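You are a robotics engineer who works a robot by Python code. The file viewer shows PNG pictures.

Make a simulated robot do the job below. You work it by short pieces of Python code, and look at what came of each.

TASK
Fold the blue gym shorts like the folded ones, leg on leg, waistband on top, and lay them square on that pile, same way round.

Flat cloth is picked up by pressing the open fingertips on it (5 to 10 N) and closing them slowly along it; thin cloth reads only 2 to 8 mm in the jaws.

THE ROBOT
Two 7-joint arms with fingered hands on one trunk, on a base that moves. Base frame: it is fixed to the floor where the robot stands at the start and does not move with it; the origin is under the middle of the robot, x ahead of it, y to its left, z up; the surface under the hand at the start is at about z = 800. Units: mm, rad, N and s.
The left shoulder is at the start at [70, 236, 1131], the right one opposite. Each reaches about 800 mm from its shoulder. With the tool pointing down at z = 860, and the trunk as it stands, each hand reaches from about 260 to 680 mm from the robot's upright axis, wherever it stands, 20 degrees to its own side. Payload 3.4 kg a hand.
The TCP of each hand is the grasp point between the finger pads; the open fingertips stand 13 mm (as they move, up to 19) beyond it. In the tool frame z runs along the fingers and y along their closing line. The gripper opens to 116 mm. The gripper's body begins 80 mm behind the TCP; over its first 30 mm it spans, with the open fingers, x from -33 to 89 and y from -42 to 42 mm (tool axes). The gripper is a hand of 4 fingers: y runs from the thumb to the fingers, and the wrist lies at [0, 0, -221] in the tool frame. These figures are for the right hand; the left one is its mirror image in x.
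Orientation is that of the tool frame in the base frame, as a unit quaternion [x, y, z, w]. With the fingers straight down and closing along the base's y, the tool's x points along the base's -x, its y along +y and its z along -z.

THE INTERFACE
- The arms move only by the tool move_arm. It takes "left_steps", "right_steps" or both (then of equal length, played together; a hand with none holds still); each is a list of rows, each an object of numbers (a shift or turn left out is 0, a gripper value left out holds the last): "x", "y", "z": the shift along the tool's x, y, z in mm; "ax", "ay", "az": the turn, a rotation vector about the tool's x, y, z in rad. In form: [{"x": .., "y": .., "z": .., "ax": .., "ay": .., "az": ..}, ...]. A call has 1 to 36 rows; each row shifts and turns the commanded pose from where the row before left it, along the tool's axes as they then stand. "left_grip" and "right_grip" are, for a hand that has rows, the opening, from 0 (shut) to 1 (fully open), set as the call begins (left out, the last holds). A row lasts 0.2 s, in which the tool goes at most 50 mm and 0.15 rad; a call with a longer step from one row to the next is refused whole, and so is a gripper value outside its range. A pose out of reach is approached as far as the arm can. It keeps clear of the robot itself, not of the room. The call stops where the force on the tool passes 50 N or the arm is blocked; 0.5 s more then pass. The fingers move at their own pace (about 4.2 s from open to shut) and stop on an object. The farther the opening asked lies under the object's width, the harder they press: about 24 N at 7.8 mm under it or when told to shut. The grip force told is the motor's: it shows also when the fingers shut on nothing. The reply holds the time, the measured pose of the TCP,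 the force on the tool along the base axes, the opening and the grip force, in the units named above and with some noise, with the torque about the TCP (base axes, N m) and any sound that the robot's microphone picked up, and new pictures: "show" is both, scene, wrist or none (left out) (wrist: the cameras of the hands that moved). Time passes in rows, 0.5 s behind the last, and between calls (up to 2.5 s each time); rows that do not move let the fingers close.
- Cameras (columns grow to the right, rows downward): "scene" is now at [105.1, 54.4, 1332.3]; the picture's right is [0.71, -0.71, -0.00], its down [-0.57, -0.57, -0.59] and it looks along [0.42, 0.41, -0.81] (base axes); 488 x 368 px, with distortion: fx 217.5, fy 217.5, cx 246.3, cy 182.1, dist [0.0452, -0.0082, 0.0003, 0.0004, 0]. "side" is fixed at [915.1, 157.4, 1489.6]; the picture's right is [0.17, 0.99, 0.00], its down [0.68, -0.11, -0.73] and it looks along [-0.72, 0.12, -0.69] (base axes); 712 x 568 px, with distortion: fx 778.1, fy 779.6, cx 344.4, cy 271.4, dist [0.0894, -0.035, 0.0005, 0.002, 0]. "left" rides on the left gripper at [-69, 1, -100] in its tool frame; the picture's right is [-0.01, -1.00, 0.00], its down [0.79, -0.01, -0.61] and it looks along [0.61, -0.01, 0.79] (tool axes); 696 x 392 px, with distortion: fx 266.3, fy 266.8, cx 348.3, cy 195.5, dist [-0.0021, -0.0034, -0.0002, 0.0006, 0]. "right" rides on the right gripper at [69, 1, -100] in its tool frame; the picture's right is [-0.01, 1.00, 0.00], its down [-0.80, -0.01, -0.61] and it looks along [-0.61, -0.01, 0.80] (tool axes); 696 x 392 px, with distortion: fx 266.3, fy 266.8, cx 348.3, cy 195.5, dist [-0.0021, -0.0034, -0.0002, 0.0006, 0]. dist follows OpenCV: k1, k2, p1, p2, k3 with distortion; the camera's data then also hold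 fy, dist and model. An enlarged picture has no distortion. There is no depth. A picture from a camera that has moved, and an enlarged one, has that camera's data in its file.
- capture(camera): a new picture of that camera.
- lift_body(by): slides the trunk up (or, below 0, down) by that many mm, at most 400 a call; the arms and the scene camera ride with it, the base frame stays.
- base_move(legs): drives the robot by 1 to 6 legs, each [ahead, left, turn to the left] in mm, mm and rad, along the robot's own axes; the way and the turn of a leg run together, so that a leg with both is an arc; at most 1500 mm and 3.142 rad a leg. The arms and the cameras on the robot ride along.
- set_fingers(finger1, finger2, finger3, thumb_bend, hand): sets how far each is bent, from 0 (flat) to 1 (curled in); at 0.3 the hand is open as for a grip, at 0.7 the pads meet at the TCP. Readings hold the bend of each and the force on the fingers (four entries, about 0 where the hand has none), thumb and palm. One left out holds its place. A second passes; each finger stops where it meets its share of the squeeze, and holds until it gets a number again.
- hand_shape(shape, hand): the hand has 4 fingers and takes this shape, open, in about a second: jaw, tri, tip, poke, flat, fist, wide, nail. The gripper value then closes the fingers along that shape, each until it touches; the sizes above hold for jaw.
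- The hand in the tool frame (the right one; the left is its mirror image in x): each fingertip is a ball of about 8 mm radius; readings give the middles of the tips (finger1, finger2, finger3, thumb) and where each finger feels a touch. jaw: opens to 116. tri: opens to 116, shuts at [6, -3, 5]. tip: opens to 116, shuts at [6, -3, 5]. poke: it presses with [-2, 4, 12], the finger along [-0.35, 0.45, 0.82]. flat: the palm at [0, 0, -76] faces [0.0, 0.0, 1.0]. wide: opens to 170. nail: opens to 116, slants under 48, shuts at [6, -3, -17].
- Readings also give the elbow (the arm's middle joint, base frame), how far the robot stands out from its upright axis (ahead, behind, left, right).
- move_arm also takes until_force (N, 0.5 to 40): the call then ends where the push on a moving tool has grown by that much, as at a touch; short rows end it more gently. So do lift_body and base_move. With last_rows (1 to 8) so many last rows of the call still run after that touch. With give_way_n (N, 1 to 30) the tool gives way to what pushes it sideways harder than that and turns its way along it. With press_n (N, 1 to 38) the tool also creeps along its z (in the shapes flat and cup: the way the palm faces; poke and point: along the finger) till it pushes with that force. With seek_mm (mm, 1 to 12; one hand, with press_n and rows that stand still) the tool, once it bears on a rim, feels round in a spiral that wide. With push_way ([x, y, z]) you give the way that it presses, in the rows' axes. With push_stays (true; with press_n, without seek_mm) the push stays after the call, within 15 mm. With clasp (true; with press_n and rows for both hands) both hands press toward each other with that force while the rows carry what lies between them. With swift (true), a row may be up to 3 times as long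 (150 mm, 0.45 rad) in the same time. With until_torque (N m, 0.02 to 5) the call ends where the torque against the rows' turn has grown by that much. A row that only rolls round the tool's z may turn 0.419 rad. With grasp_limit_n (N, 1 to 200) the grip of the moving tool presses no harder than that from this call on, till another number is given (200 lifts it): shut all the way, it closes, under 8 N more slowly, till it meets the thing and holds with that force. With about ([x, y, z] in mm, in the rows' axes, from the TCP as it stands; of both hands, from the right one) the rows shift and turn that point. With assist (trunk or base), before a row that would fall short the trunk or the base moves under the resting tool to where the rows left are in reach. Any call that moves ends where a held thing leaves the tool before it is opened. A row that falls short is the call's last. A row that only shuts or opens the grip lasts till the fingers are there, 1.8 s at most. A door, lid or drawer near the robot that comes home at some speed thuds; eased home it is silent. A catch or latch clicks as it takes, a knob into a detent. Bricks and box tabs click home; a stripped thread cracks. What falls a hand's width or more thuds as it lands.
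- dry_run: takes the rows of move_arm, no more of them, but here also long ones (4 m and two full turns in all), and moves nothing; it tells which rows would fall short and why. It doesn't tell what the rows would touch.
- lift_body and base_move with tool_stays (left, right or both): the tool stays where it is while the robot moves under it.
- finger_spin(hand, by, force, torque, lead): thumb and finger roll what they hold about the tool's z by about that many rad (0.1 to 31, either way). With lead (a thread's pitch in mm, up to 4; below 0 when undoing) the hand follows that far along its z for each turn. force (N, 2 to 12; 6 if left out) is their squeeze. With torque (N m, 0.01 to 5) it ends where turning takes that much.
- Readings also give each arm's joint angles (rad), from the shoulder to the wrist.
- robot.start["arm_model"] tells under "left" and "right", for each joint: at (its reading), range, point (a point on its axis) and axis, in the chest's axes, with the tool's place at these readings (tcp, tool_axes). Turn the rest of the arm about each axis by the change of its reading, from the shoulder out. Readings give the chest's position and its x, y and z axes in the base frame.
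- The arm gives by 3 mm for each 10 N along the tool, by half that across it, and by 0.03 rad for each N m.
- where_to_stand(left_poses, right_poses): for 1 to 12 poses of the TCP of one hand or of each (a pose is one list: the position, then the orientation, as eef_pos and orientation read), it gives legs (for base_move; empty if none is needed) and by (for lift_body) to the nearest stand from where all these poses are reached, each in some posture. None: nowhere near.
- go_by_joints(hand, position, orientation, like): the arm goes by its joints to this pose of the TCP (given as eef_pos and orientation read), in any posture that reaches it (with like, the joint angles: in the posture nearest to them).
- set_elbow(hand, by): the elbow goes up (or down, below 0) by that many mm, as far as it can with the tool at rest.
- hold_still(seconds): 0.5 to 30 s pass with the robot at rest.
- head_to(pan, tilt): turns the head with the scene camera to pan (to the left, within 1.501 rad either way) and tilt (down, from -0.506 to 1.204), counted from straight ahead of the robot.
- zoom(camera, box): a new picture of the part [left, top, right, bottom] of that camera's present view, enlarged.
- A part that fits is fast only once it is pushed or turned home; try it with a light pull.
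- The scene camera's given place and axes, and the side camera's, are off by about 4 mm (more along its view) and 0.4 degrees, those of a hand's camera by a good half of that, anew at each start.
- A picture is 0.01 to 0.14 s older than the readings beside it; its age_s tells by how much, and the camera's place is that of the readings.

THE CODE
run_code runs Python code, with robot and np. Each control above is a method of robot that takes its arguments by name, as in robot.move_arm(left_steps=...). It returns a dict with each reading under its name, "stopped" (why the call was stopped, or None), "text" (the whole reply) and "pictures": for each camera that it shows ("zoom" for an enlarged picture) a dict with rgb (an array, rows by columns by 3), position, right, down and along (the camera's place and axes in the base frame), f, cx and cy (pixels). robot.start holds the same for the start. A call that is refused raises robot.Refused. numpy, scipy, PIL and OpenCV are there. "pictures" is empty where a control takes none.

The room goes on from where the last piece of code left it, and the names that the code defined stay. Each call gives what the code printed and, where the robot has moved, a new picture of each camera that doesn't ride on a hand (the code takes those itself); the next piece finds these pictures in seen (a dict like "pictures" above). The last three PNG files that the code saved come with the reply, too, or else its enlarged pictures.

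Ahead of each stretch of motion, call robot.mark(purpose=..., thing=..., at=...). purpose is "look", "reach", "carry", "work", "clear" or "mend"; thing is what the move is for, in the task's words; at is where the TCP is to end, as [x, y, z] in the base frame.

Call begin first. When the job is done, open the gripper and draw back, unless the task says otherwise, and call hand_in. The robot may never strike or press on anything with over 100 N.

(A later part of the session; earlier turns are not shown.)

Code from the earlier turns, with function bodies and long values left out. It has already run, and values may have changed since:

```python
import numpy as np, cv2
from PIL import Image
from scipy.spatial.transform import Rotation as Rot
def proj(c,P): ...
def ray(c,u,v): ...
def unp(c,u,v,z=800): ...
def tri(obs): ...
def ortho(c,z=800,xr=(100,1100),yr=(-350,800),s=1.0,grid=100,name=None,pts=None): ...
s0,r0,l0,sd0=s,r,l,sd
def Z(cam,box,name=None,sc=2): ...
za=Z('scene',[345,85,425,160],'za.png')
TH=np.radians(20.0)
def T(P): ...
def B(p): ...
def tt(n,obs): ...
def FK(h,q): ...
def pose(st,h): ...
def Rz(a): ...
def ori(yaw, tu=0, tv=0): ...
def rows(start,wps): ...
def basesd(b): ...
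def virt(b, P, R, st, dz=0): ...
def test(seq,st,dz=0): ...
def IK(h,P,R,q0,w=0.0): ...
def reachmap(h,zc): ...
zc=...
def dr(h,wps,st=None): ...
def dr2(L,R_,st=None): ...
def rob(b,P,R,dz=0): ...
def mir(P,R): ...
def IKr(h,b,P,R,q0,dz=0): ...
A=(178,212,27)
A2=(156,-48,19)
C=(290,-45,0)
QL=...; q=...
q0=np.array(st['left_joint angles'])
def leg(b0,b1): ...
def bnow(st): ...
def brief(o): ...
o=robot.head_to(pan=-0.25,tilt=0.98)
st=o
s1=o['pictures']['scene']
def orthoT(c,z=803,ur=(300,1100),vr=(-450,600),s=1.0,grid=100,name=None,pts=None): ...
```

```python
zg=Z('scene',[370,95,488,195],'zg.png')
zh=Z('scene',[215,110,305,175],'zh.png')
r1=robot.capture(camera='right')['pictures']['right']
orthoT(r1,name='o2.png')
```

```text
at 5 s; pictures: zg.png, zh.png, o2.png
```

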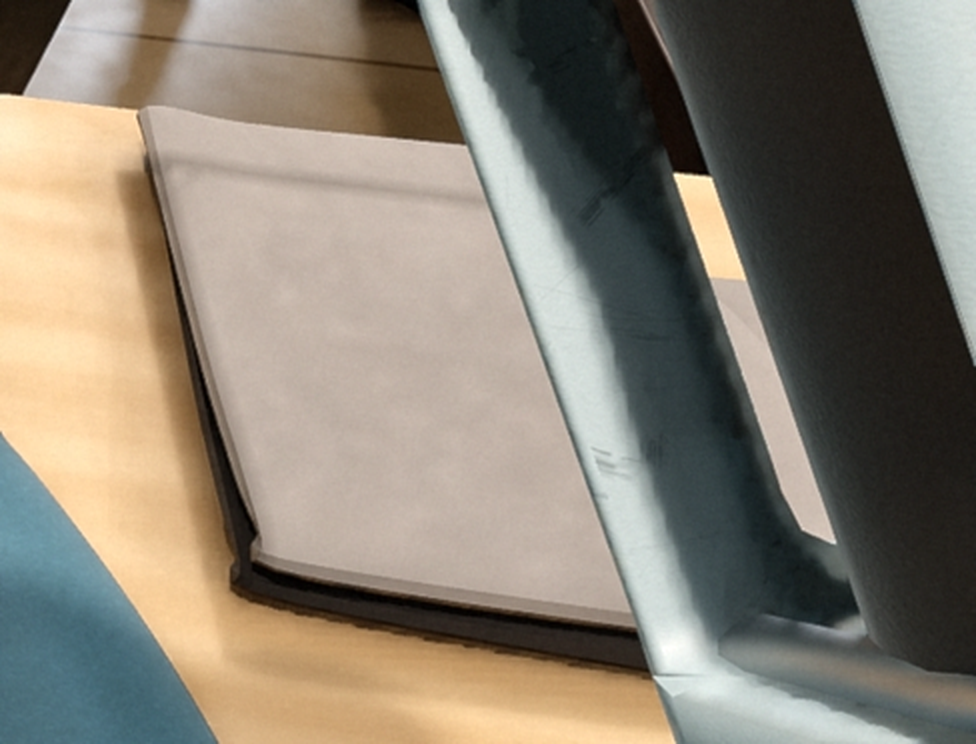

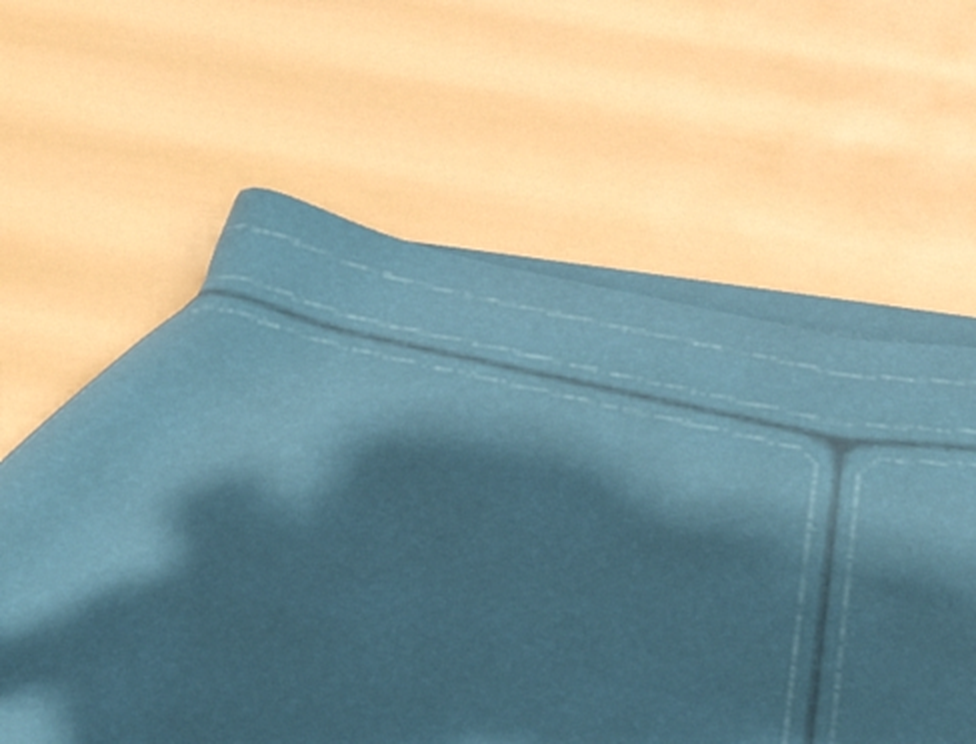

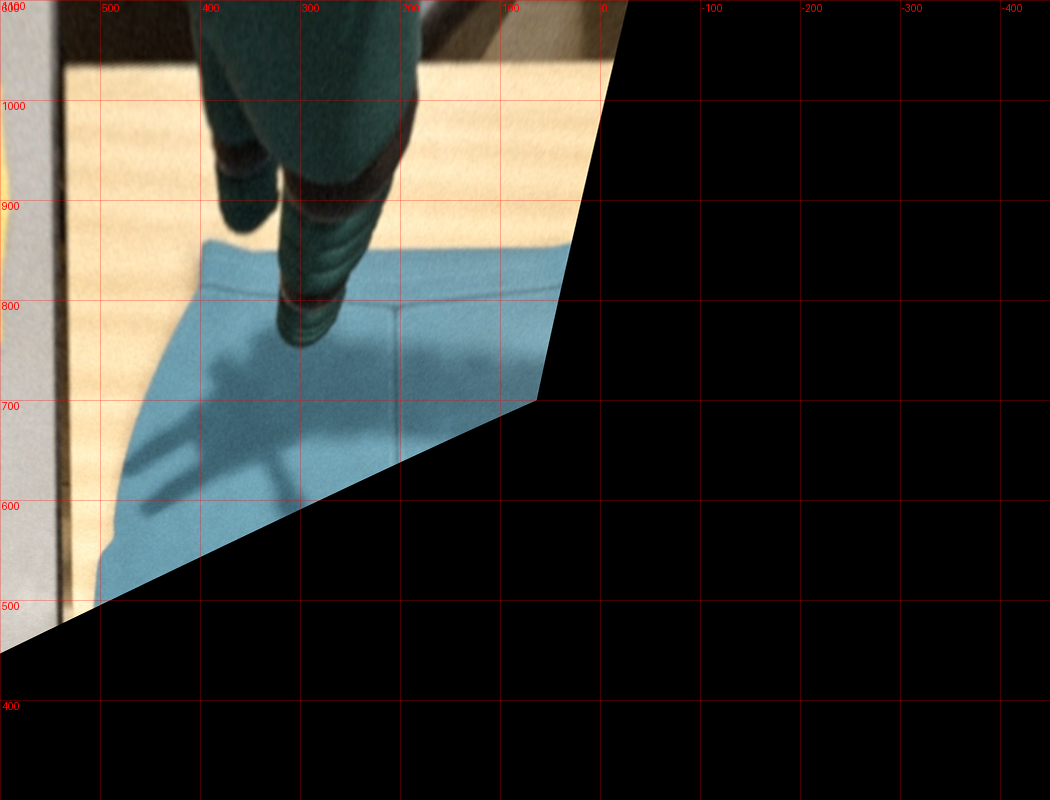

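```python
tt('grey near left',[(za,207,535,2),(zc,1027,118,2),(zg,254,546,2)])
tt('grey far left',[(za,281,106,2),(zc,1190,595,2),(zg,139,110,2)])
tt('black near left',[(za,189,577,2),(zc,1017,85,2),(zg,231,570,2)])
for n,(u,v) in dict(corner=(245,189),seamL=(203,291),seamC=(843,445)).items():
    print(n,T(unp(zh,u/2,v/2,803)),T(unp(zh,u/2,v/2,812)))
zi=Z('right',[380,170,480,230],'zi.png')
zj=Z('side',[520,200,660,310],'zj.png')
orthoT(zc,z=850,ur=(650,1050),vr=(-420,0),s=2,grid=50,name='o1.png')
```

```text
Traceback (most recent call last):
  File "code16", line 2, in <module>
    tt('grey near left',[(za,207,535,2),(zc,1027,118,2),(zg,254,546,2)])
    ~~^^^^^^^^^^^^^^^^^^^^^^^^^^^^^^^^^^^^^^^^^^^^^^^^^^^^^^^^^^^^^^^^^^
  File "code5", line 8, in tt
    P,e=tri([(c,u/k,v/k) for c,u,v,k in obs]); print(n,T(P),np.array(e))
        ~~~^^^^^^^^^^^^^^^^^^^^^^^^^^^^^^^^^^
  File "code3", line 27, in tri
    o,d=ray(c,u,v);M=np.eye(3)-np.outer(d,d);A+=M;b+=M@o
        ~~~^^^^^^^
  File "code3", line 17, in ray
    K=np.array([[c['f'],0,c['cx']],[0,c.get('fy',c['f']),c['cy']],[0,0,1]])
                 ~^^^^^
TypeError: 'int' object is not subscriptable
at 5 s; pictures: none, as the robot has not moved
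```

```python
k=392/125
zcam={a:r0[a] for a in ('position','right','down','along')}
zcam.update(f=266.3*k,cx=347.5-(370-348.3)*k,cy=194.5-(262.5-195.5)*k,rgb=np.array(Image.open('zc.png').resize((696,390))))
print(proj(zcam,unp(r0,841/2,429/2))*2)
tt('grey near left',[(za,207,535,2),(zcam,1027,118,2),(zg,254,546,2)])
tt('grey far left',[(za,281,106,2),(zcam,1190,595,2),(zg,139,110,2)])
tt('black near left',[(za,189,577,2),(zcam,1017,85,2),(zg,231,570,2)])
tt('grey near left',[(za,207,535,2),(zg,254,546,2)])
tt('grey far left',[(za,281,106,2),(zg,139,110,2)])
for n,(u,v) in dict(corner=(245,189),seamL=(203,291),seamC=(843,445)).items():
    print(n,T(unp(zh,u/2,v/2,803)),T(unp(zh,u/2,v/2,812)))
zi=Z('right',[380,150,500,220],'zi.png')
zj=Z('side',[520,200,660,310],'zj.png')
orthoT(zcam,z=850,ur=(650,1050),vr=(-420,0),s=2,grid=50,name='o1.png')
```

```text
[1011.6   87.8]
grey near left [745.1 -78.1 837.4] [3.  5.6 4. ]
grey far left [1002.9  -66.6  836.5] [3.7 5.  1.8]
black near left [746.4 -78.7 820.3] [3.4 4.8 4.3]
grey near left [755.2 -82.3 831.7] [0.4 0.4]
grey far left [1011.   -69.3  834.2] [1. 1.]
corner [869.9 397.2 803. ] [860.1 394.6 812. ]
seamL [822.  399.5 803. ] [813.  396.9 812. ]
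seamC [798.8 197.8 803. ] [790.2 198.6 812. ]
at 5 s; pictures: zi.png, zj.png, o1.png
```

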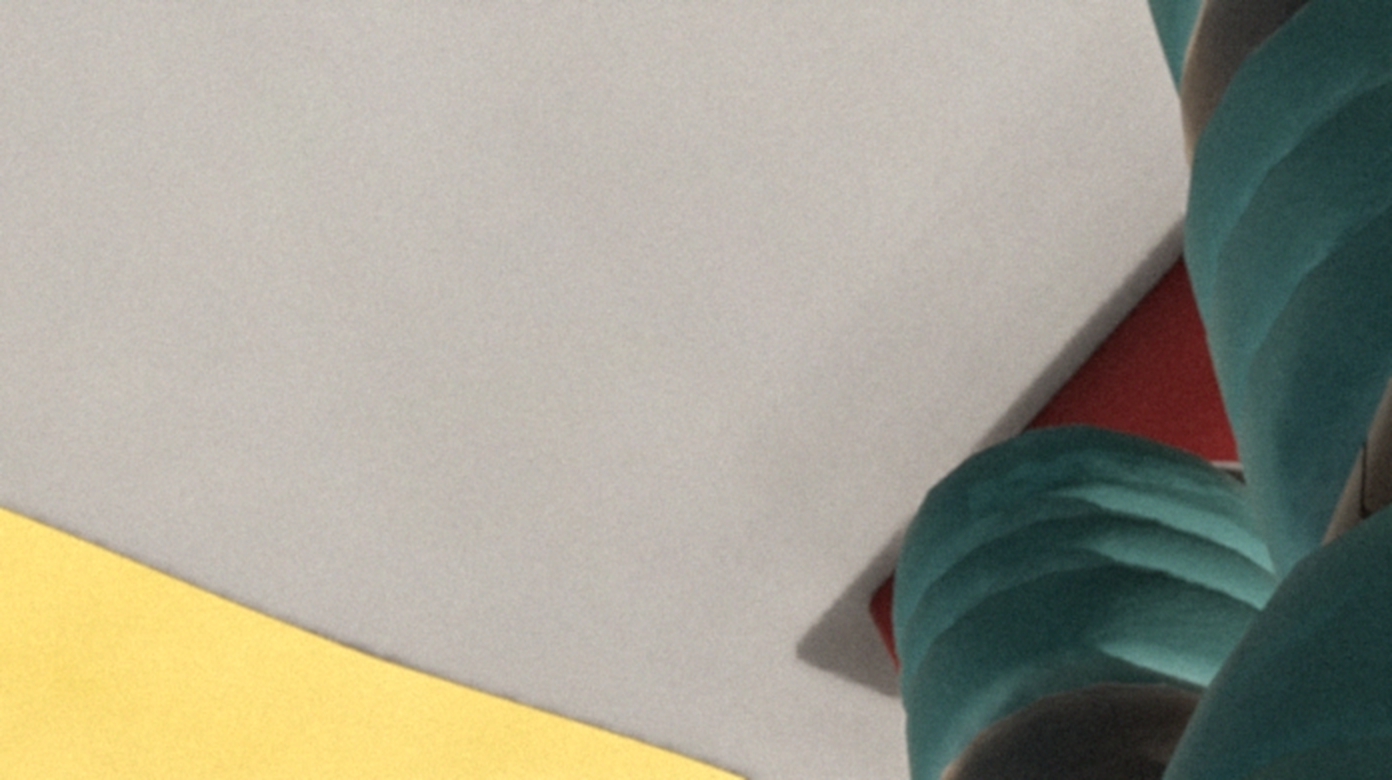

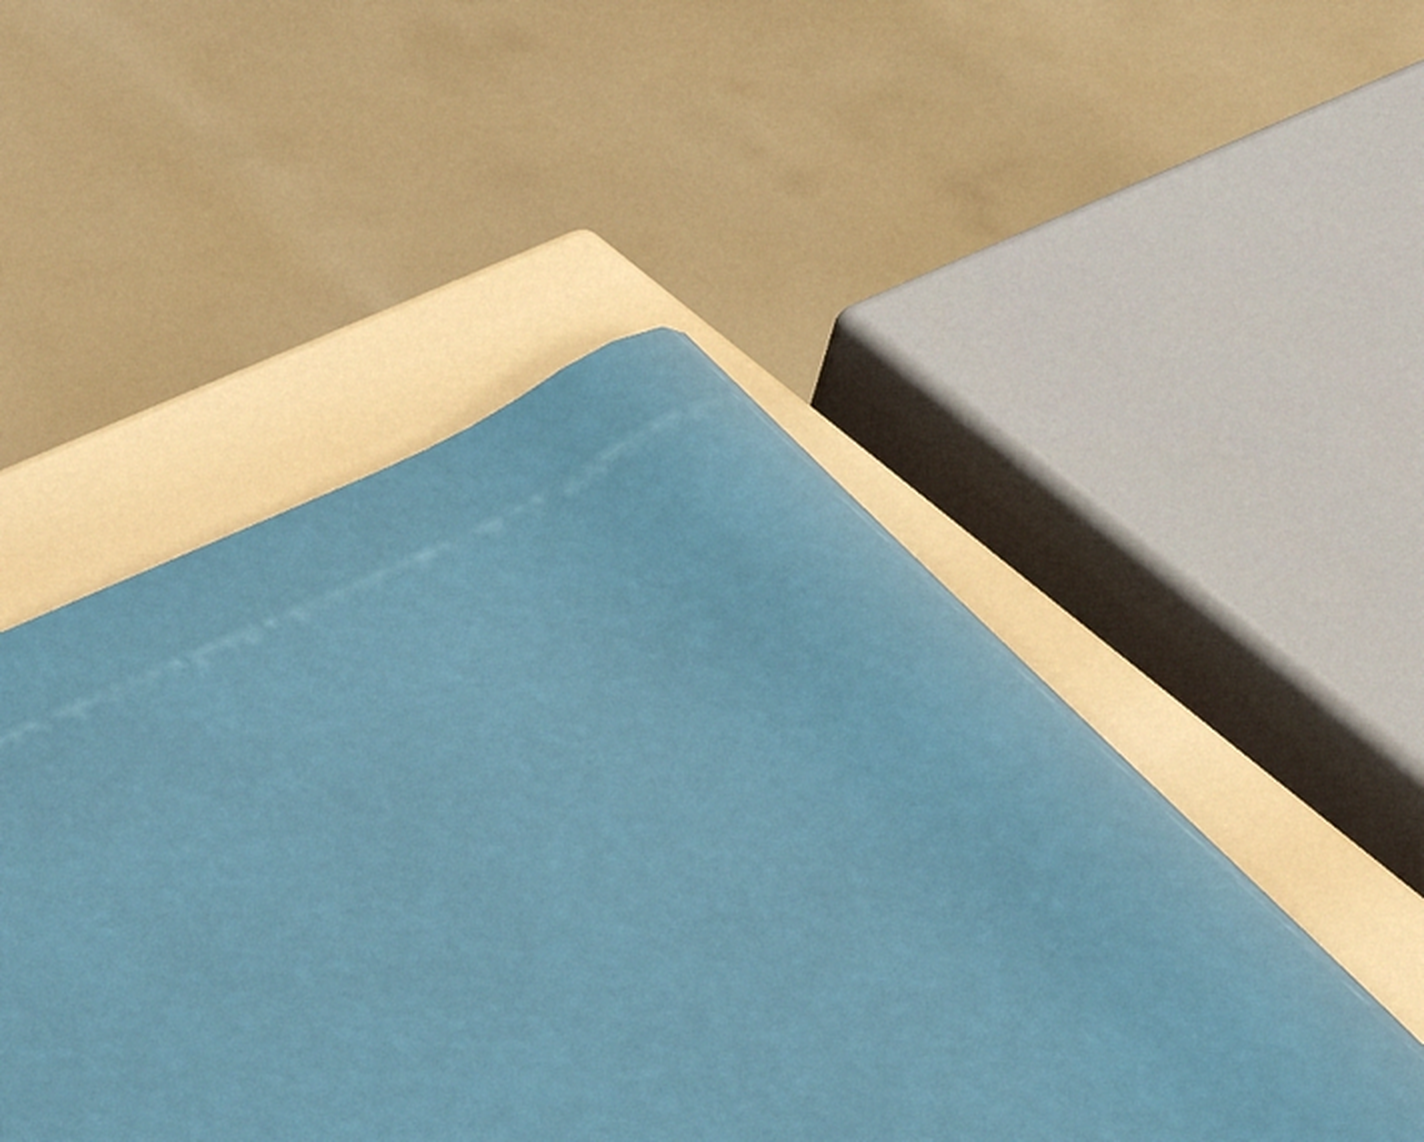

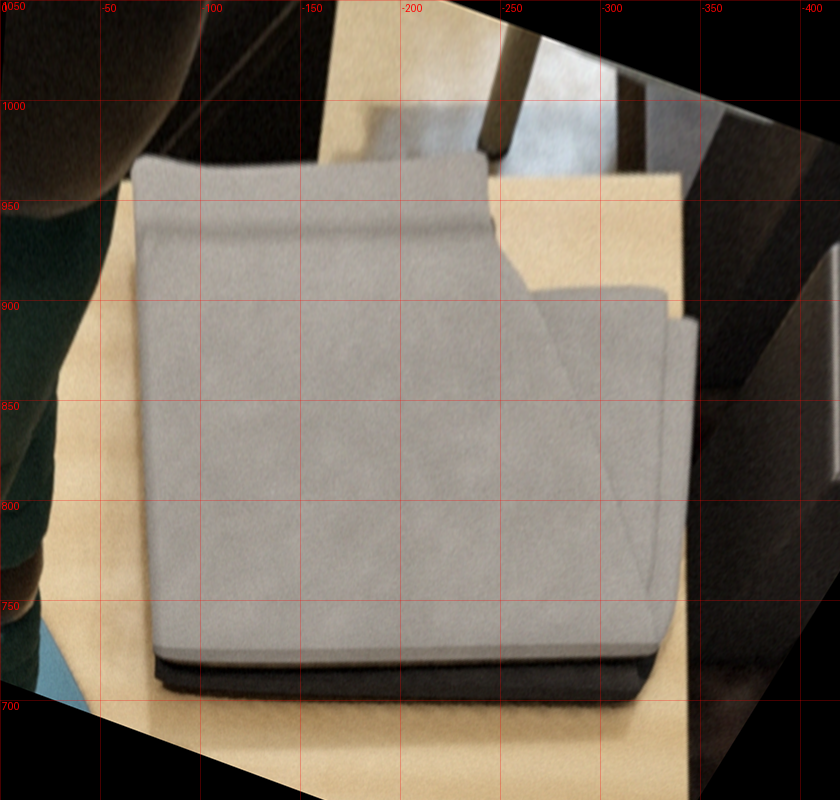

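```python
from scipy.spatial.transform import Slerp
from scipy.interpolate import PchipInterpolator
def path(st,h,wps,n,ease=True,ts=None):
    # wps: [(table xyz, Rot)], smooth path from the present pose, n rows
    p0,R_0=pose(st,h);Ps=np.array([p0]+[B(w[0]) for w in wps]);Rs=Rot.concatenate([R_0]+[w[1] for w in wps])
    if ts is None:
        d=np.maximum(np.linalg.norm(np.diff(Ps,axis=0),axis=1),300*np.array([(Rs[i].inv()*Rs[i+1]).magnitude() for i in range(len(wps))]))+1e-3
        ts=np.r_[0,np.cumsum(d)]/d.sum()
    t=np.arange(1,n+1)/n
    if ease: t=0.5*t+0.5*(3*t**2-2*t**3)
    t=np.clip(t,0,1);ts=np.array(ts,float);ts[-1]=1
    P=PchipInterpolator(ts,Ps)(t);S=Slerp(ts,Rs)(t)
    rw=rows((p0,R_0),[(P[i],S[i]) for i in range(n)])
    return rw
def mx(rw): return (round(max(np.linalg.norm([r['x'],r['y'],r['z']]) for r in rw),1),round(max(np.linalg.norm([r['ax'],r['ay'],r['az']]) for r in rw),3))
def check(**k):
    o=robot.dry_run(**k);t='\n'.join(x for x in o['text'].split('\n') if 'fingertips' not in x);print({a:mx(b) for a,b in k.items()},t);return 'fall short' not in t
pl,Rl0=pose(st,'left')
rr=path(st,'right',[((790,375,930),ori(5,5)),((824,361,860),ori(0,4))],13)
lr=path(st,'left',[((305,690,1060),Rl0)],13)
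ok=check(left_steps=lr,right_steps=rr)
check(right_steps=rows(pose(st,'right'),[(B((824,361,860)),ori(0,4)),(B((824,361,812)),ori(0,4))]))
if ok:
    robot.mark(purpose='reach',thing='blue gym shorts, left waist corner and left hem corner',at=[float(x) for x in B([824,361,860])])
    o=robot.move_arm(left_steps=lr,right_steps=rr,left_grip=0.44,right_grip=0.44);brief(o);st=o
    if not o['stopped']:
        robot.mark(purpose='reach',thing='blue gym shorts, left hem corner',at=[float(x) for x in B([415,473,870])])
        o=robot.go_by_joints(hand='left',position=[float(x) for x in B([415,473,870])],orientation=[float(x) for x in ori(0).as_quat()],like=[float(x) for x in QL]);brief(o);st=o
        print(o['left_fingertips'],o['right_fingertips'])
```

```text
{'left_steps': (np.float64(6.4), np.float64(0.0)), 'right_steps': (np.float64(33.3), np.float64(0.047))} every row is in reach
{'right_steps': (np.float64(342.6), np.float64(0.462))} every row is in reach
stopped None t 8.9 base [184.3 208.4  26. ] chest z 1131.3
left [ 304.3  688.6 1060.6] z [   0.   -0. -100.] y [-44.  90.  -0.] F [-0.1  0.1 -0.5] w 50.8 gf 0.0 ff [0.0, 0.1, 0.0, 0.1, 0.1, 0.1] q [0.478, 2.176, -0.216, 2.161, -0.948, 1.531, -1.206]
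right [823.8 359.3 860.7] z [   7.   -0. -100.] y [ -0. 100.  -0.] F [-0.2 -0.5 -0.1] w 51.4 gf 0.1 ff [0.1, 0.0, 0.1, 0.0, 0.0, 0.0] q [1.681, 0.089, -2.217, 0.62, -1.03, 1.267, 2.454]
stopped None t 11.3 base [184.3 208.3  26. ] chest z 1130.8
left [415.6 472.5 870.1] z [   0.    0. -100.] y [ -0. 100.   0.] F [-0.4  0.1 -0.2] w 50.8 gf 0.1 ff [0.0, 0.0, 0.1, 0.0, 0.1, 0.0] q [1.634, 0.89, -1.777, 2.358, -1.658, 1.433, -0.553]
right [824.2 359.4 860.6] z [   7.    0. -100.] y [ -0. 100.  -0.] F [ 0.4 -0.3  0.2] w 51.4 gf 0.0 ff [0.0, 0.0, 0.0, 0.0, 0.1, 0.1] q [1.684, 0.091, -2.217, 0.625, -1.03, 1.267, 2.456]
[[-18.7, 33.2, 4.4], [18.4, 32.7, 4.2], [19.2, -33.3, 4.8], [-19.2, -33.5, 4.7]] [[19.3, 34.1, 4.3], [-18.7, 34.1, 4.7], [-18.4, -33.7, 5.2], [19.6, -34.1, 4.4]]
at 11 s; pictures: scene, side
```

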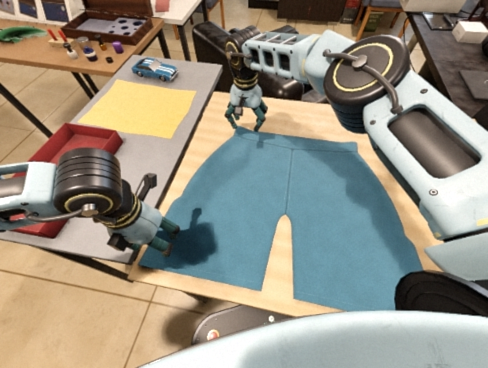

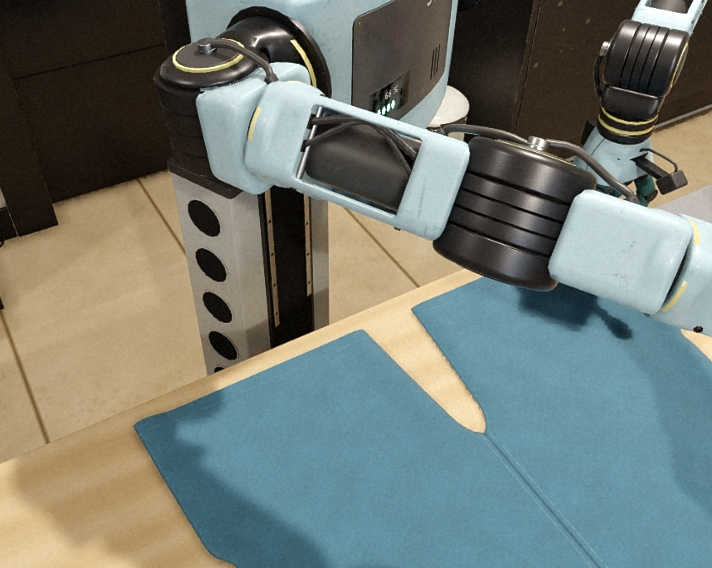

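```python
def tipsT(st,h):
    p,R=pose(st,h);return T(p+R.apply(np.array(st[h+'_fingertips'])))
l2=robot.capture(camera='left')['pictures']['left'];r2=robot.capture(camera='right')['pictures']['right']
a=orthoT(l2,z=806,ur=(330,530),vr=(370,570),s=3,grid=20,pts=tipsT(st,'left'))
b=orthoT(r2,z=808,ur=(720,920),vr=(260,460),s=3,grid=20,pts=tipsT(st,'right'))
def hcat(ims,name):
    ims=[Image.fromarray(i) if isinstance(i,np.ndarray) else i for i in ims]
    I=Image.new('RGB',(sum(i.width for i in ims),max(i.height for i in ims)));x=0
    for i in ims:I.paste(i,(x,0));x+=i.width
    I.save(name)
hcat([a,b],'o1.png');hcat([l2['rgb'],r2['rgb']],'h.png')
```

```text
at 11 s; pictures: o1.png, h.png
```

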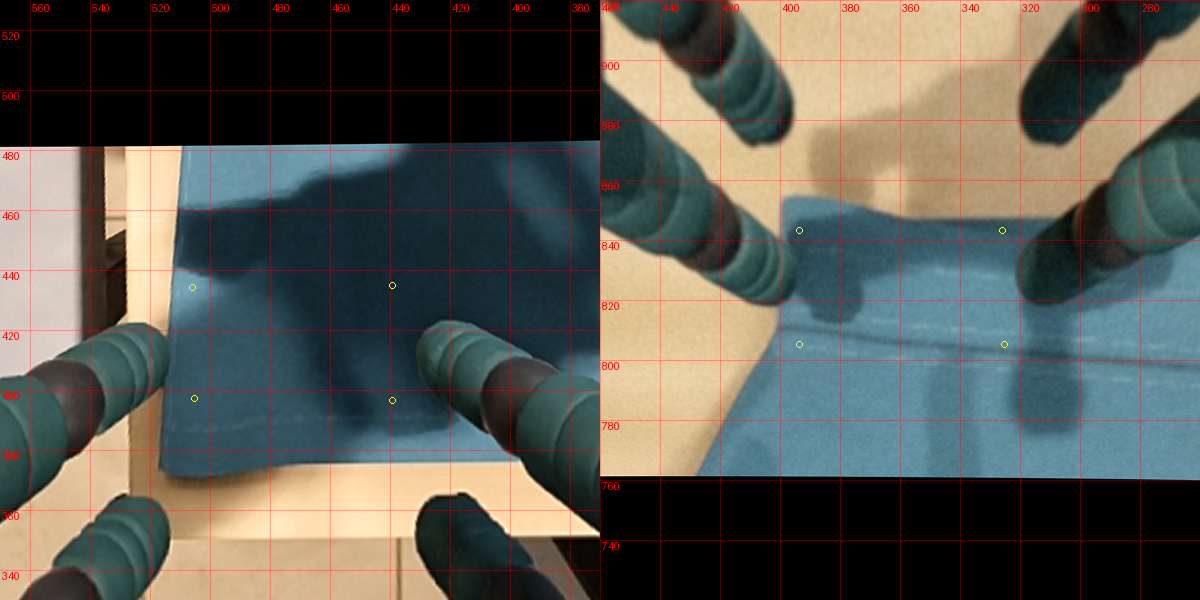

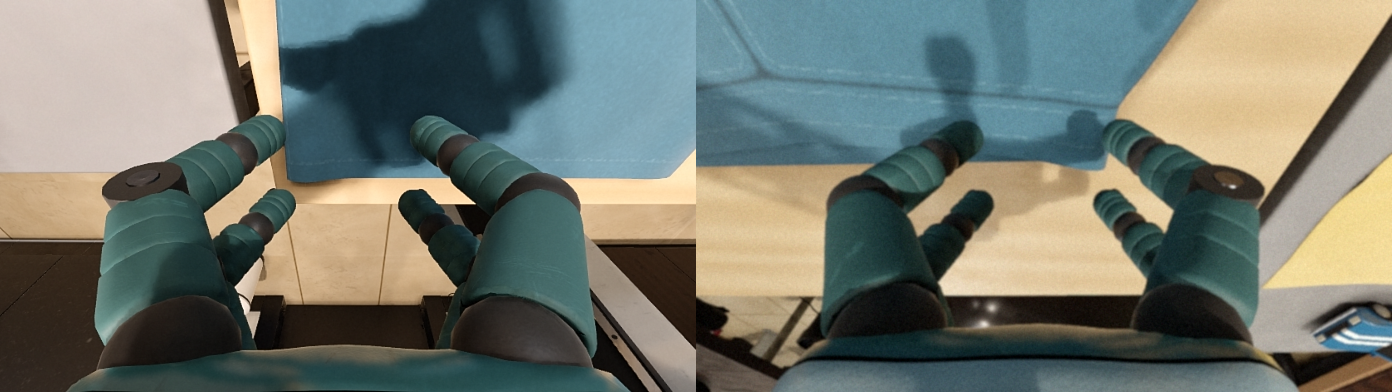

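```python
tt('grey table corner',[(zj,845,312,2),(s1,388,787,3)])
tt('wood table corner',[(zj,588,229,2),(s1,385,834,3)])
lr=path(st,'left',[((415,472,826),ori(0))],4)
rr=path(st,'right',[((814,360,826),ori(0,2))],4)
if check(left_steps=lr,right_steps=rr):
    robot.mark(purpose='reach',thing='blue gym shorts, left hem corner and left waist corner',at=[float(x) for x in B([415,472,814])])
    o=robot.move_arm(left_steps=lr,right_steps=rr);brief(o);st=o
    z0=[dict(x=0)]*8
    o=robot.move_arm(left_steps=z0,right_steps=z0,press_n=7);brief(o);st=o
    print(o['text'])
```

```text
grey table corner [372.6 543.9 794.4] [2.8 2.8]
wood table corner [341.  529.2 792.3] [2. 2.]
{'left_steps': (np.float64(13.1), np.float64(0.001)), 'right_steps': (np.float64(10.7), np.float64(0.01))} every row is in reach
stopped None t 12.5 base [184.3 208.4  26. ] chest z 1130.8
left [414.5 471.8 826.1] z [  -0.   -0. -100.] y [ -0. 100.  -0.] F [0.2 0.2 0.1] w 50.8 gf 0.2 ff [0.1, 0.1, 0.0, 0.0, 0.1, 0.0] q [1.539, 0.869, -1.85, 2.325, -1.798, 1.365, -0.543]
right [814.  360.2 826.1] z [   4.   -0. -100.] y [  0. 100.  -0.] F [-0.2 -0.2  0.3] w 51.4 gf 0.0 ff [0.1, 0.0, 0.2, 0.0, 0.0, 0.0] q [1.614, 0.075, -2.215, 0.597, -1.03, 1.237, 2.456]
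stopped None t 14.8 base [184.3 208.4  26. ] chest z 1130.9
left [414.  472.1 814.7] z [  -0.   -1. -100.] y [ -0. 100.  -1.] F [-1.6 -0.1  7. ] w 51.4 gf 0.1 ff [0.0, 0.0, 0.0, 0.0, 0.1, 0.0] q [1.513, 0.866, -1.866, 2.306, -1.831, 1.344, -0.548]
right [814.  360.2 816.3] z [   4.   -0. -100.] y [  0. 100.  -0.] F [1.3 0.2 7.4] w 50.8 gf 0.1 ff [0.0, 0.0, 0.0, 0.0, 0.1, 0.0] q [1.578, 0.052, -2.213, 0.539, -1.031, 1.236, 2.433]
t: 14.8
left_eef_pos: [227.6, 585.2, 814.7]
left_orientation: [-0.175, 0.985, -0.003, 0.0]
left_force: [-1.5, -0.7, 7.0]
left_mean force: [-0.58, 0.08, 2.76]
left_ft_torque: [-0.03, -0.07, 0.0]
left_gripper_width: 51.4
left_finger_force: 0.1
left_shape: jaw
left_bend: [0.52, 0.53, 0.53, 0.52]
left_finger forces: [0.0, 0.0, 0.0, 0.0, 0.1, 0.0]
left_fingertips: [[-18.7, 34.3, 3.9], [18.4, 32.7, 4.2], [18.5, -32.0, 4.2], [-18.1, -33.1, 4.4]]
left_joint angles: [1.513, 0.866, -1.866, 2.306, -1.831, 1.344, -0.548]
left_elbow: [-21.0, 746.0, 1111.0]
right_eef_pos: [641.7, 616.9, 816.3]
right_orientation: [-0.172, 0.985, 0.003, 0.02]
right_force: [1.2, 0.6, 7.4]
right_mean force: [0.51, 0.0, 3.33]
right_ft_torque: [-0.05, 0.02, 0.0]
right_gripper_width: 50.8
right_finger_force: 0.1
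right_shape: jaw
right_bend: [0.52, 0.52, 0.52, 0.53]
right_finger forces: [0.0, 0.0, 0.0, 0.0, 0.1, 0.0]
right_fingertips: [[19.3, 34.1, 4.3], [-18.7, 34.1, 4.7], [-18.4, -33.7, 5.2], [18.2, -34.1, 5.2]]
right_joint angles: [1.578, 0.052, -2.213, 0.539, -1.031, 1.236, 2.433]
right_elbow: [503.0, 347.0, 1115.0]
left joints allow a turn about the tool's z of: [2.443, -3.665]
right joints allow a turn about the tool's z of: [0.524, -5.411]
trunk travel left (down, up): [-638.0, 302.0]
robot x, y, heading: [101.9, 258.9, 0.802]
stands out: [690.0, 260.0, 500.0, 300.0]
chest position: [101.0, 259.1, 1130.9]
chest axes: [[0.6943, 0.7196, -0.0017], [-0.7196, 0.6943, -0.0006], [0.0007, 0.0016, 1.0]]
head pan, tilt: [-0.248, 0.981]
at 15 s; pictures: scene, side
```

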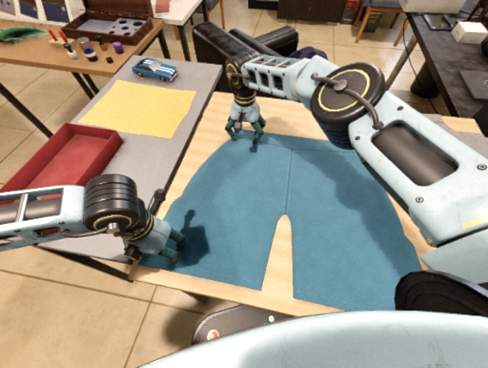

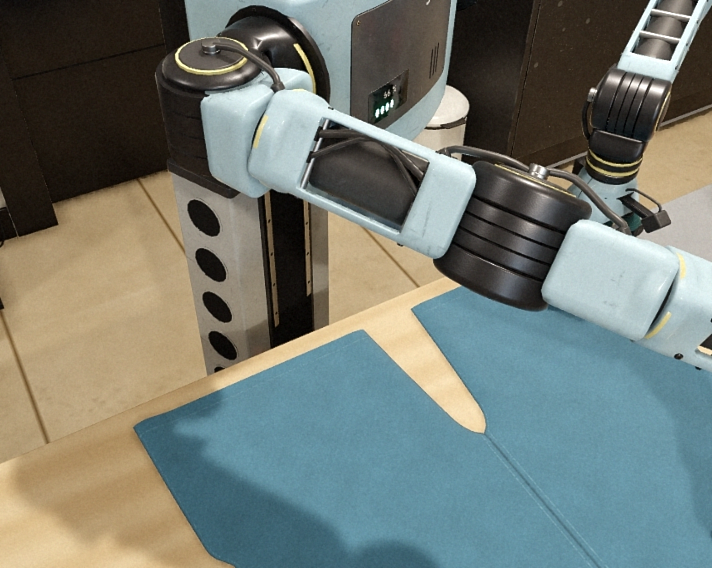

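```python
robot.mark(purpose='work',thing='blue gym shorts, pinch the left side edge',at=[float(x) for x in B([414,449,815])])
cl=[dict(y=-2.6)]*9+[dict(x=0)]*3
o=robot.move_arm(left_steps=cl,right_steps=cl,left_grip=0,right_grip=0,press_n=7,show='wrist');brief(o);st=o
print(o['left_fingertips'],o['right_fingertips'])
hcat([o['pictures']['left']['rgb'],o['pictures']['right']['rgb']],'h.png')
zl=Z('left',[248,70,448,230],None);zr=Z('right',[248,70,448,230],None)
hcat([zl['rgb'],zr['rgb']],'h2.png')
```

```text
stopped None t 17.6 base [184.3 208.4  26. ] chest z 1130.7
left [414.5 448.5 814.9] z [   1.   -0. -100.] y [ -0. 100.  -0.] F [1.1 0.3 3.9] w 8.2 gf 23.7 ff [0.1, 0.1, 0.0, 0.0, 0.1, 0.0] q [1.497, 0.785, -1.854, 2.313, -1.847, 1.36, -0.457]
right [813.  337.2 817.1] z [   4.    0. -100.] y [  0. 100.   0.] F [-1.6  0.6  5.4] w 0.0 gf 24.3 ff [0.1, 0.0, 0.0, 0.0, 0.1, 0.0] q [1.649, 0.178, -2.231, 0.761, -1.052, 1.176, 2.492]
[[-19.2, 9.0, 3.7], [19.0, 4.9, 0.3], [19.2, -12.5, 1.9], [-19.0, -7.9, 3.4]] [[19.5, 10.4, 4.8], [-18.1, 9.6, 5.5], [-18.9, -9.3, 5.0], [18.2, -6.9, 3.9]]
at 18 s; pictures: scene, side, h.png, h2.png
```

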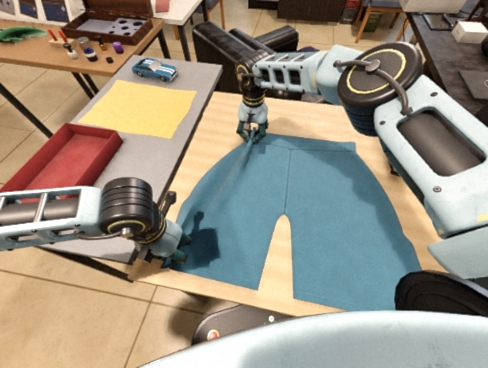

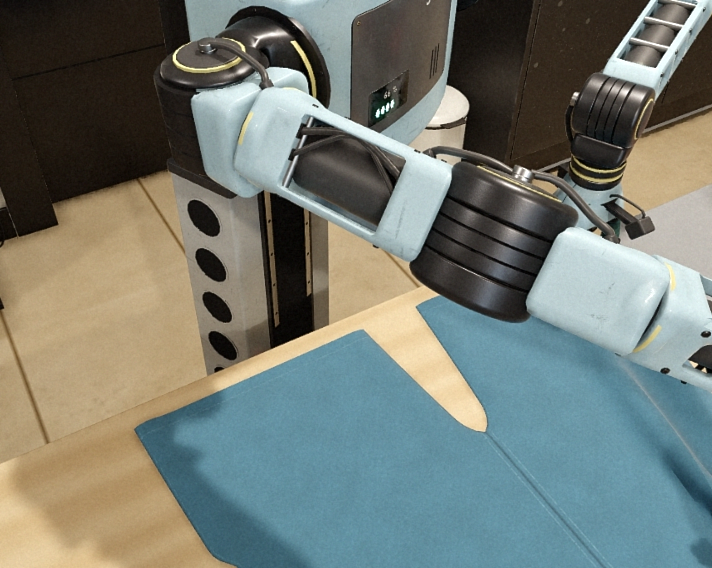

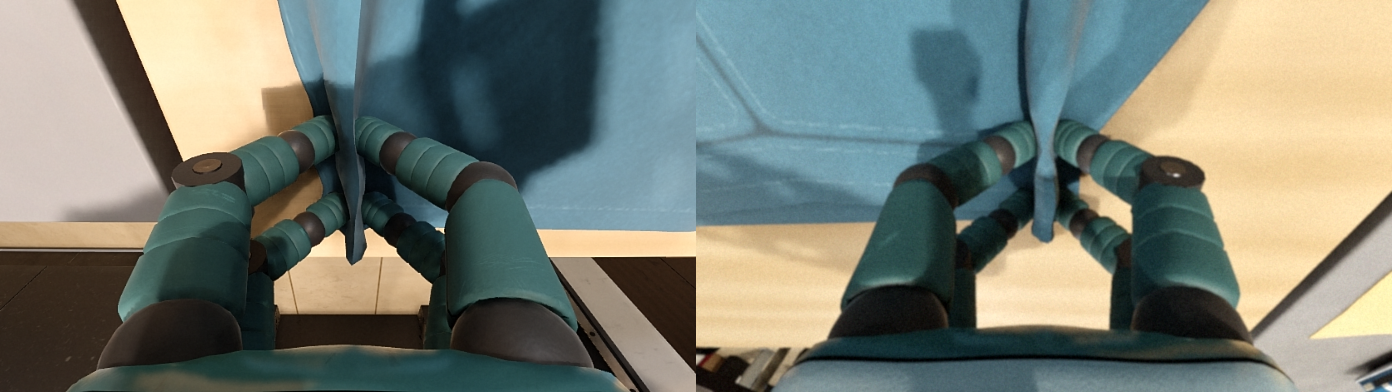

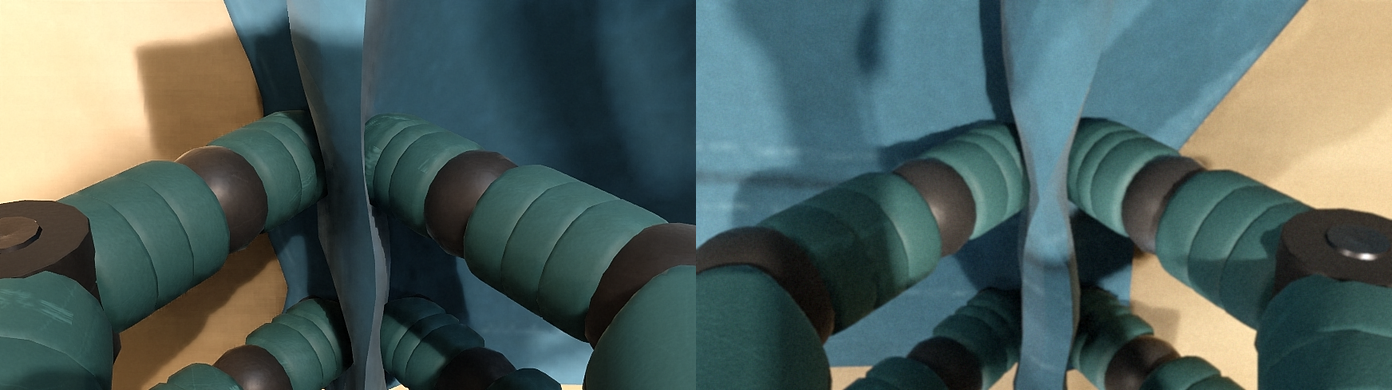

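```python
b0=bnow(st);b1=(b0[0],b0[1]-190,b0[2]);b2=(158,-48,19)
PL1=(418,345,980);PR1=(810,295,882)
seq=[(b0,PL1,ori(0),PR1,ori(0,6,28)),(b2,(418,60,980),ori(-7),(810,105,882),ori(0,6,28)),(b2,(415,10,910),ori(0,0,5),(813,85,860),ori(0,6,30)),(b2,(415,-35,830),ori(0,0,10),(813,66,830),ori(0,6,32))]
print(test(seq,st)['text'])
lr=path(st,'left',[((415,425,875),ori(0)),(PL1,ori(0))],10,ts=[0,0.35,1])
rr=path(st,'right',[((812,327,845),ori(0,3,8)),(PR1,ori(0,6,28))],10,ts=[0,0.35,1])
if check(left_steps=lr,right_steps=rr):
    robot.mark(purpose='work',thing='blue gym shorts, fold leg on leg',at=[float(x) for x in B([415,-32,830])])
    o=robot.move_arm(left_steps=lr,right_steps=rr,show='wrist');brief(o);st=o
    hcat([o['pictures']['left']['rgb'],o['pictures']['right']['rgb']],'h.png')
    Z('scene',[110,90,430,330],'s.png')
```

```text
every row is in reach
left fingertips at the last pose, as now bent (base frame): [[336.0, 404.0, 825.0], [304.0, 383.0, 827.0], [312.0, 368.0, 823.0], [344.0, 389.0, 823.0]]
right fingertips at the last pose, as now bent (base frame): [[613.0, 659.0, 827.0], [647.0, 675.0, 830.0], [655.0, 661.0, 821.0], [621.0, 647.0, 819.0]]
{'left_steps': (np.float64(24.5), np.float64(0.002)), 'right_steps': (np.float64(9.5), np.float64(0.067))} every row is in reach
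stopped None t 21.4 base [184.3 208.4  26. ] chest z 1130.9
left [418.4 345.2 977.8] z [  -1.    0. -100.] y [  1. 100.   0.] F [ 0.3 -0.  -1.8] w 8.0 gf 24.0 ff [0.0, 0.0, 0.0, 0.0, 0.0, 0.0] q [1.772, 0.41, -1.473, 2.244, -1.312, 1.599, -0.183]
right [810.8 294.9 879. ] z [ 10.  47. -88.] y [-2. 88. 47.] F [-1.6  0.7 -0.2] w 0.2 gf 24.3 ff [0.0, 0.0, 0.0, 0.1, 0.0, 0.0] q [1.848, 0.778, -2.157, 1.452, -1.087, 0.754, 2.468]
at 21 s; pictures: scene, side, h.png, s.png
```

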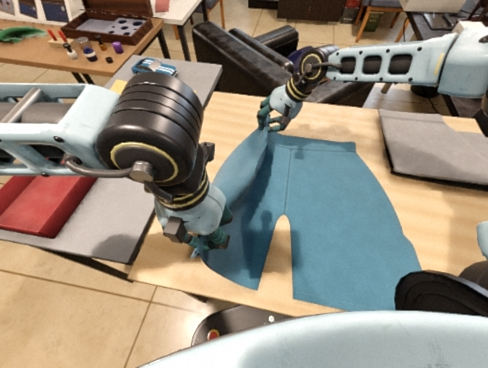

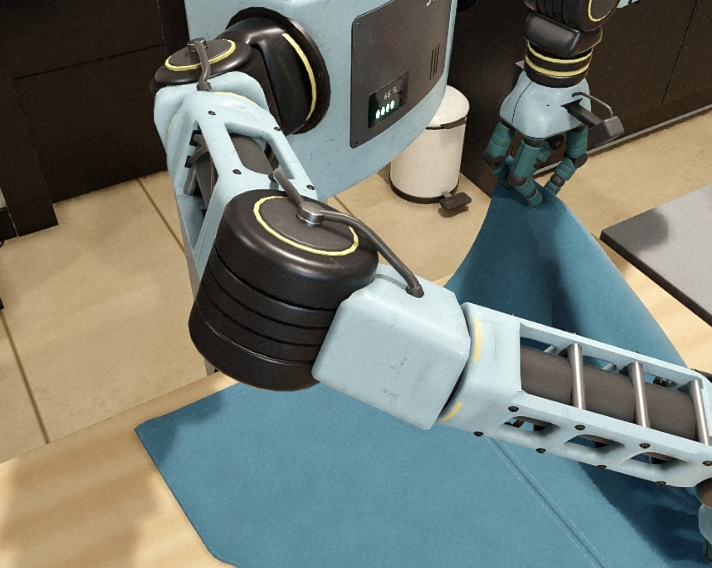

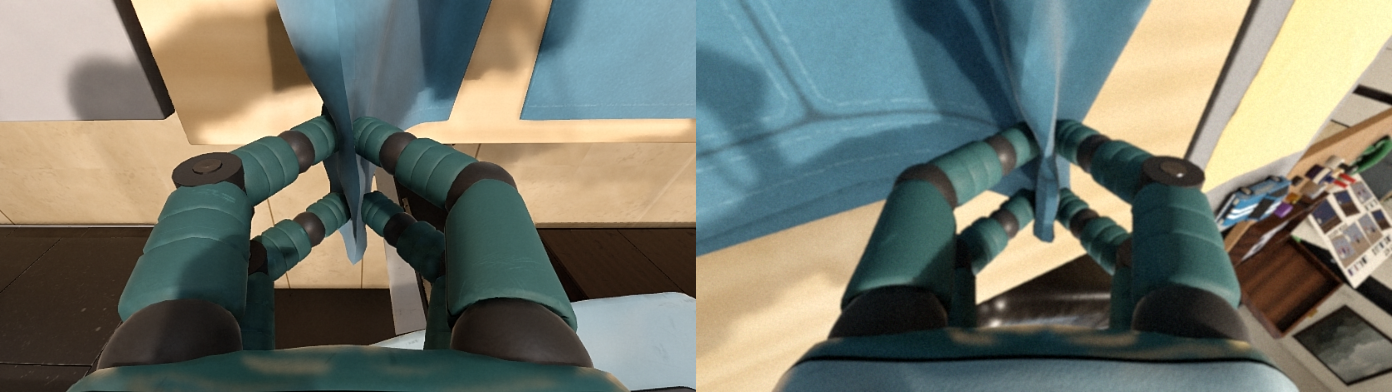

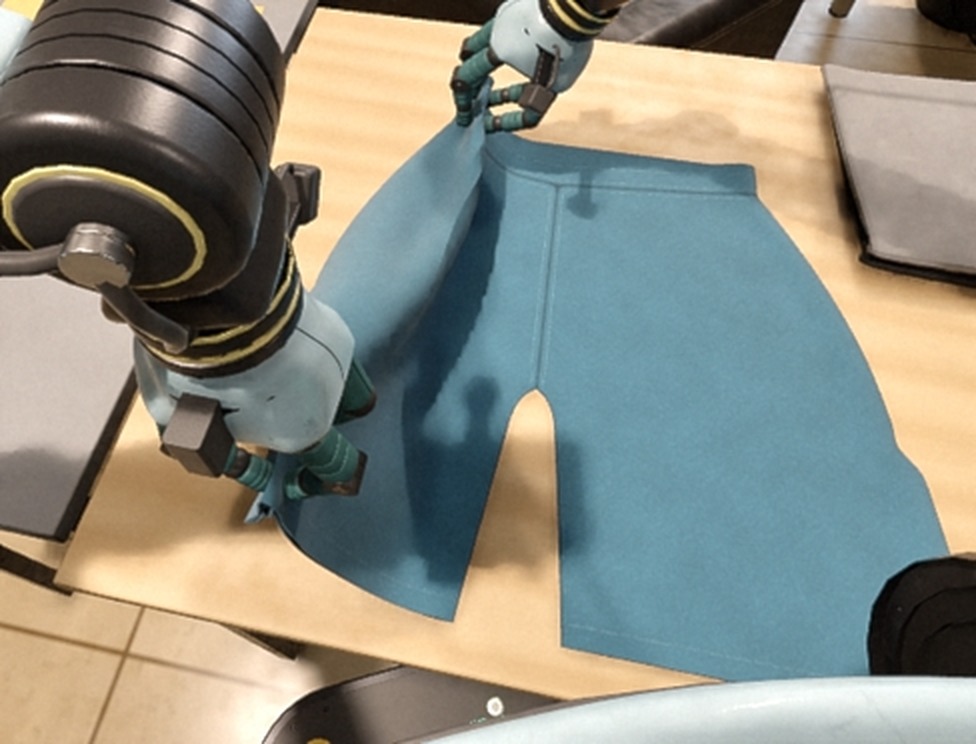

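```python
s2=seen['scene']
b0=bnow(st);b1=(b0[0],b0[1]-185,b0[2])
o=robot.base_move(legs=[leg(b0,b1)]);brief(o);st=o
Z('scene',[60,70,380,310],'s.png')
l=robot.capture(camera='left')['pictures']['left'];r=robot.capture(camera='right')['pictures']['right']
hcat([l['rgb'],r['rgb']],'h.png')
```

```text
stopped None t 23.4 base [181.6  25.   25.7] chest z 1130.9
left [418.5 158.4 977.5] z [  -1.    1. -100.] y [  1. 100.   1.] F [ 0.1  0.2 -1.4] w 8.0 gf 23.0 ff [0.0, 0.0, 0.1, 0.0, 0.1, 0.1] q [1.77, 0.41, -1.473, 2.244, -1.314, 1.599, -0.185]
right [810.4 105.2 879.2] z [ 10.  47. -88.] y [-2. 88. 47.] F [-1.2  0.7 -0.2] w 0.2 gf 24.0 ff [0.0, 0.0, 0.1, 0.1, 0.1, 0.1] q [1.85, 0.778, -2.157, 1.454, -1.087, 0.754, 2.466]
at 24 s; pictures: scene, side, s.png, h.png
```

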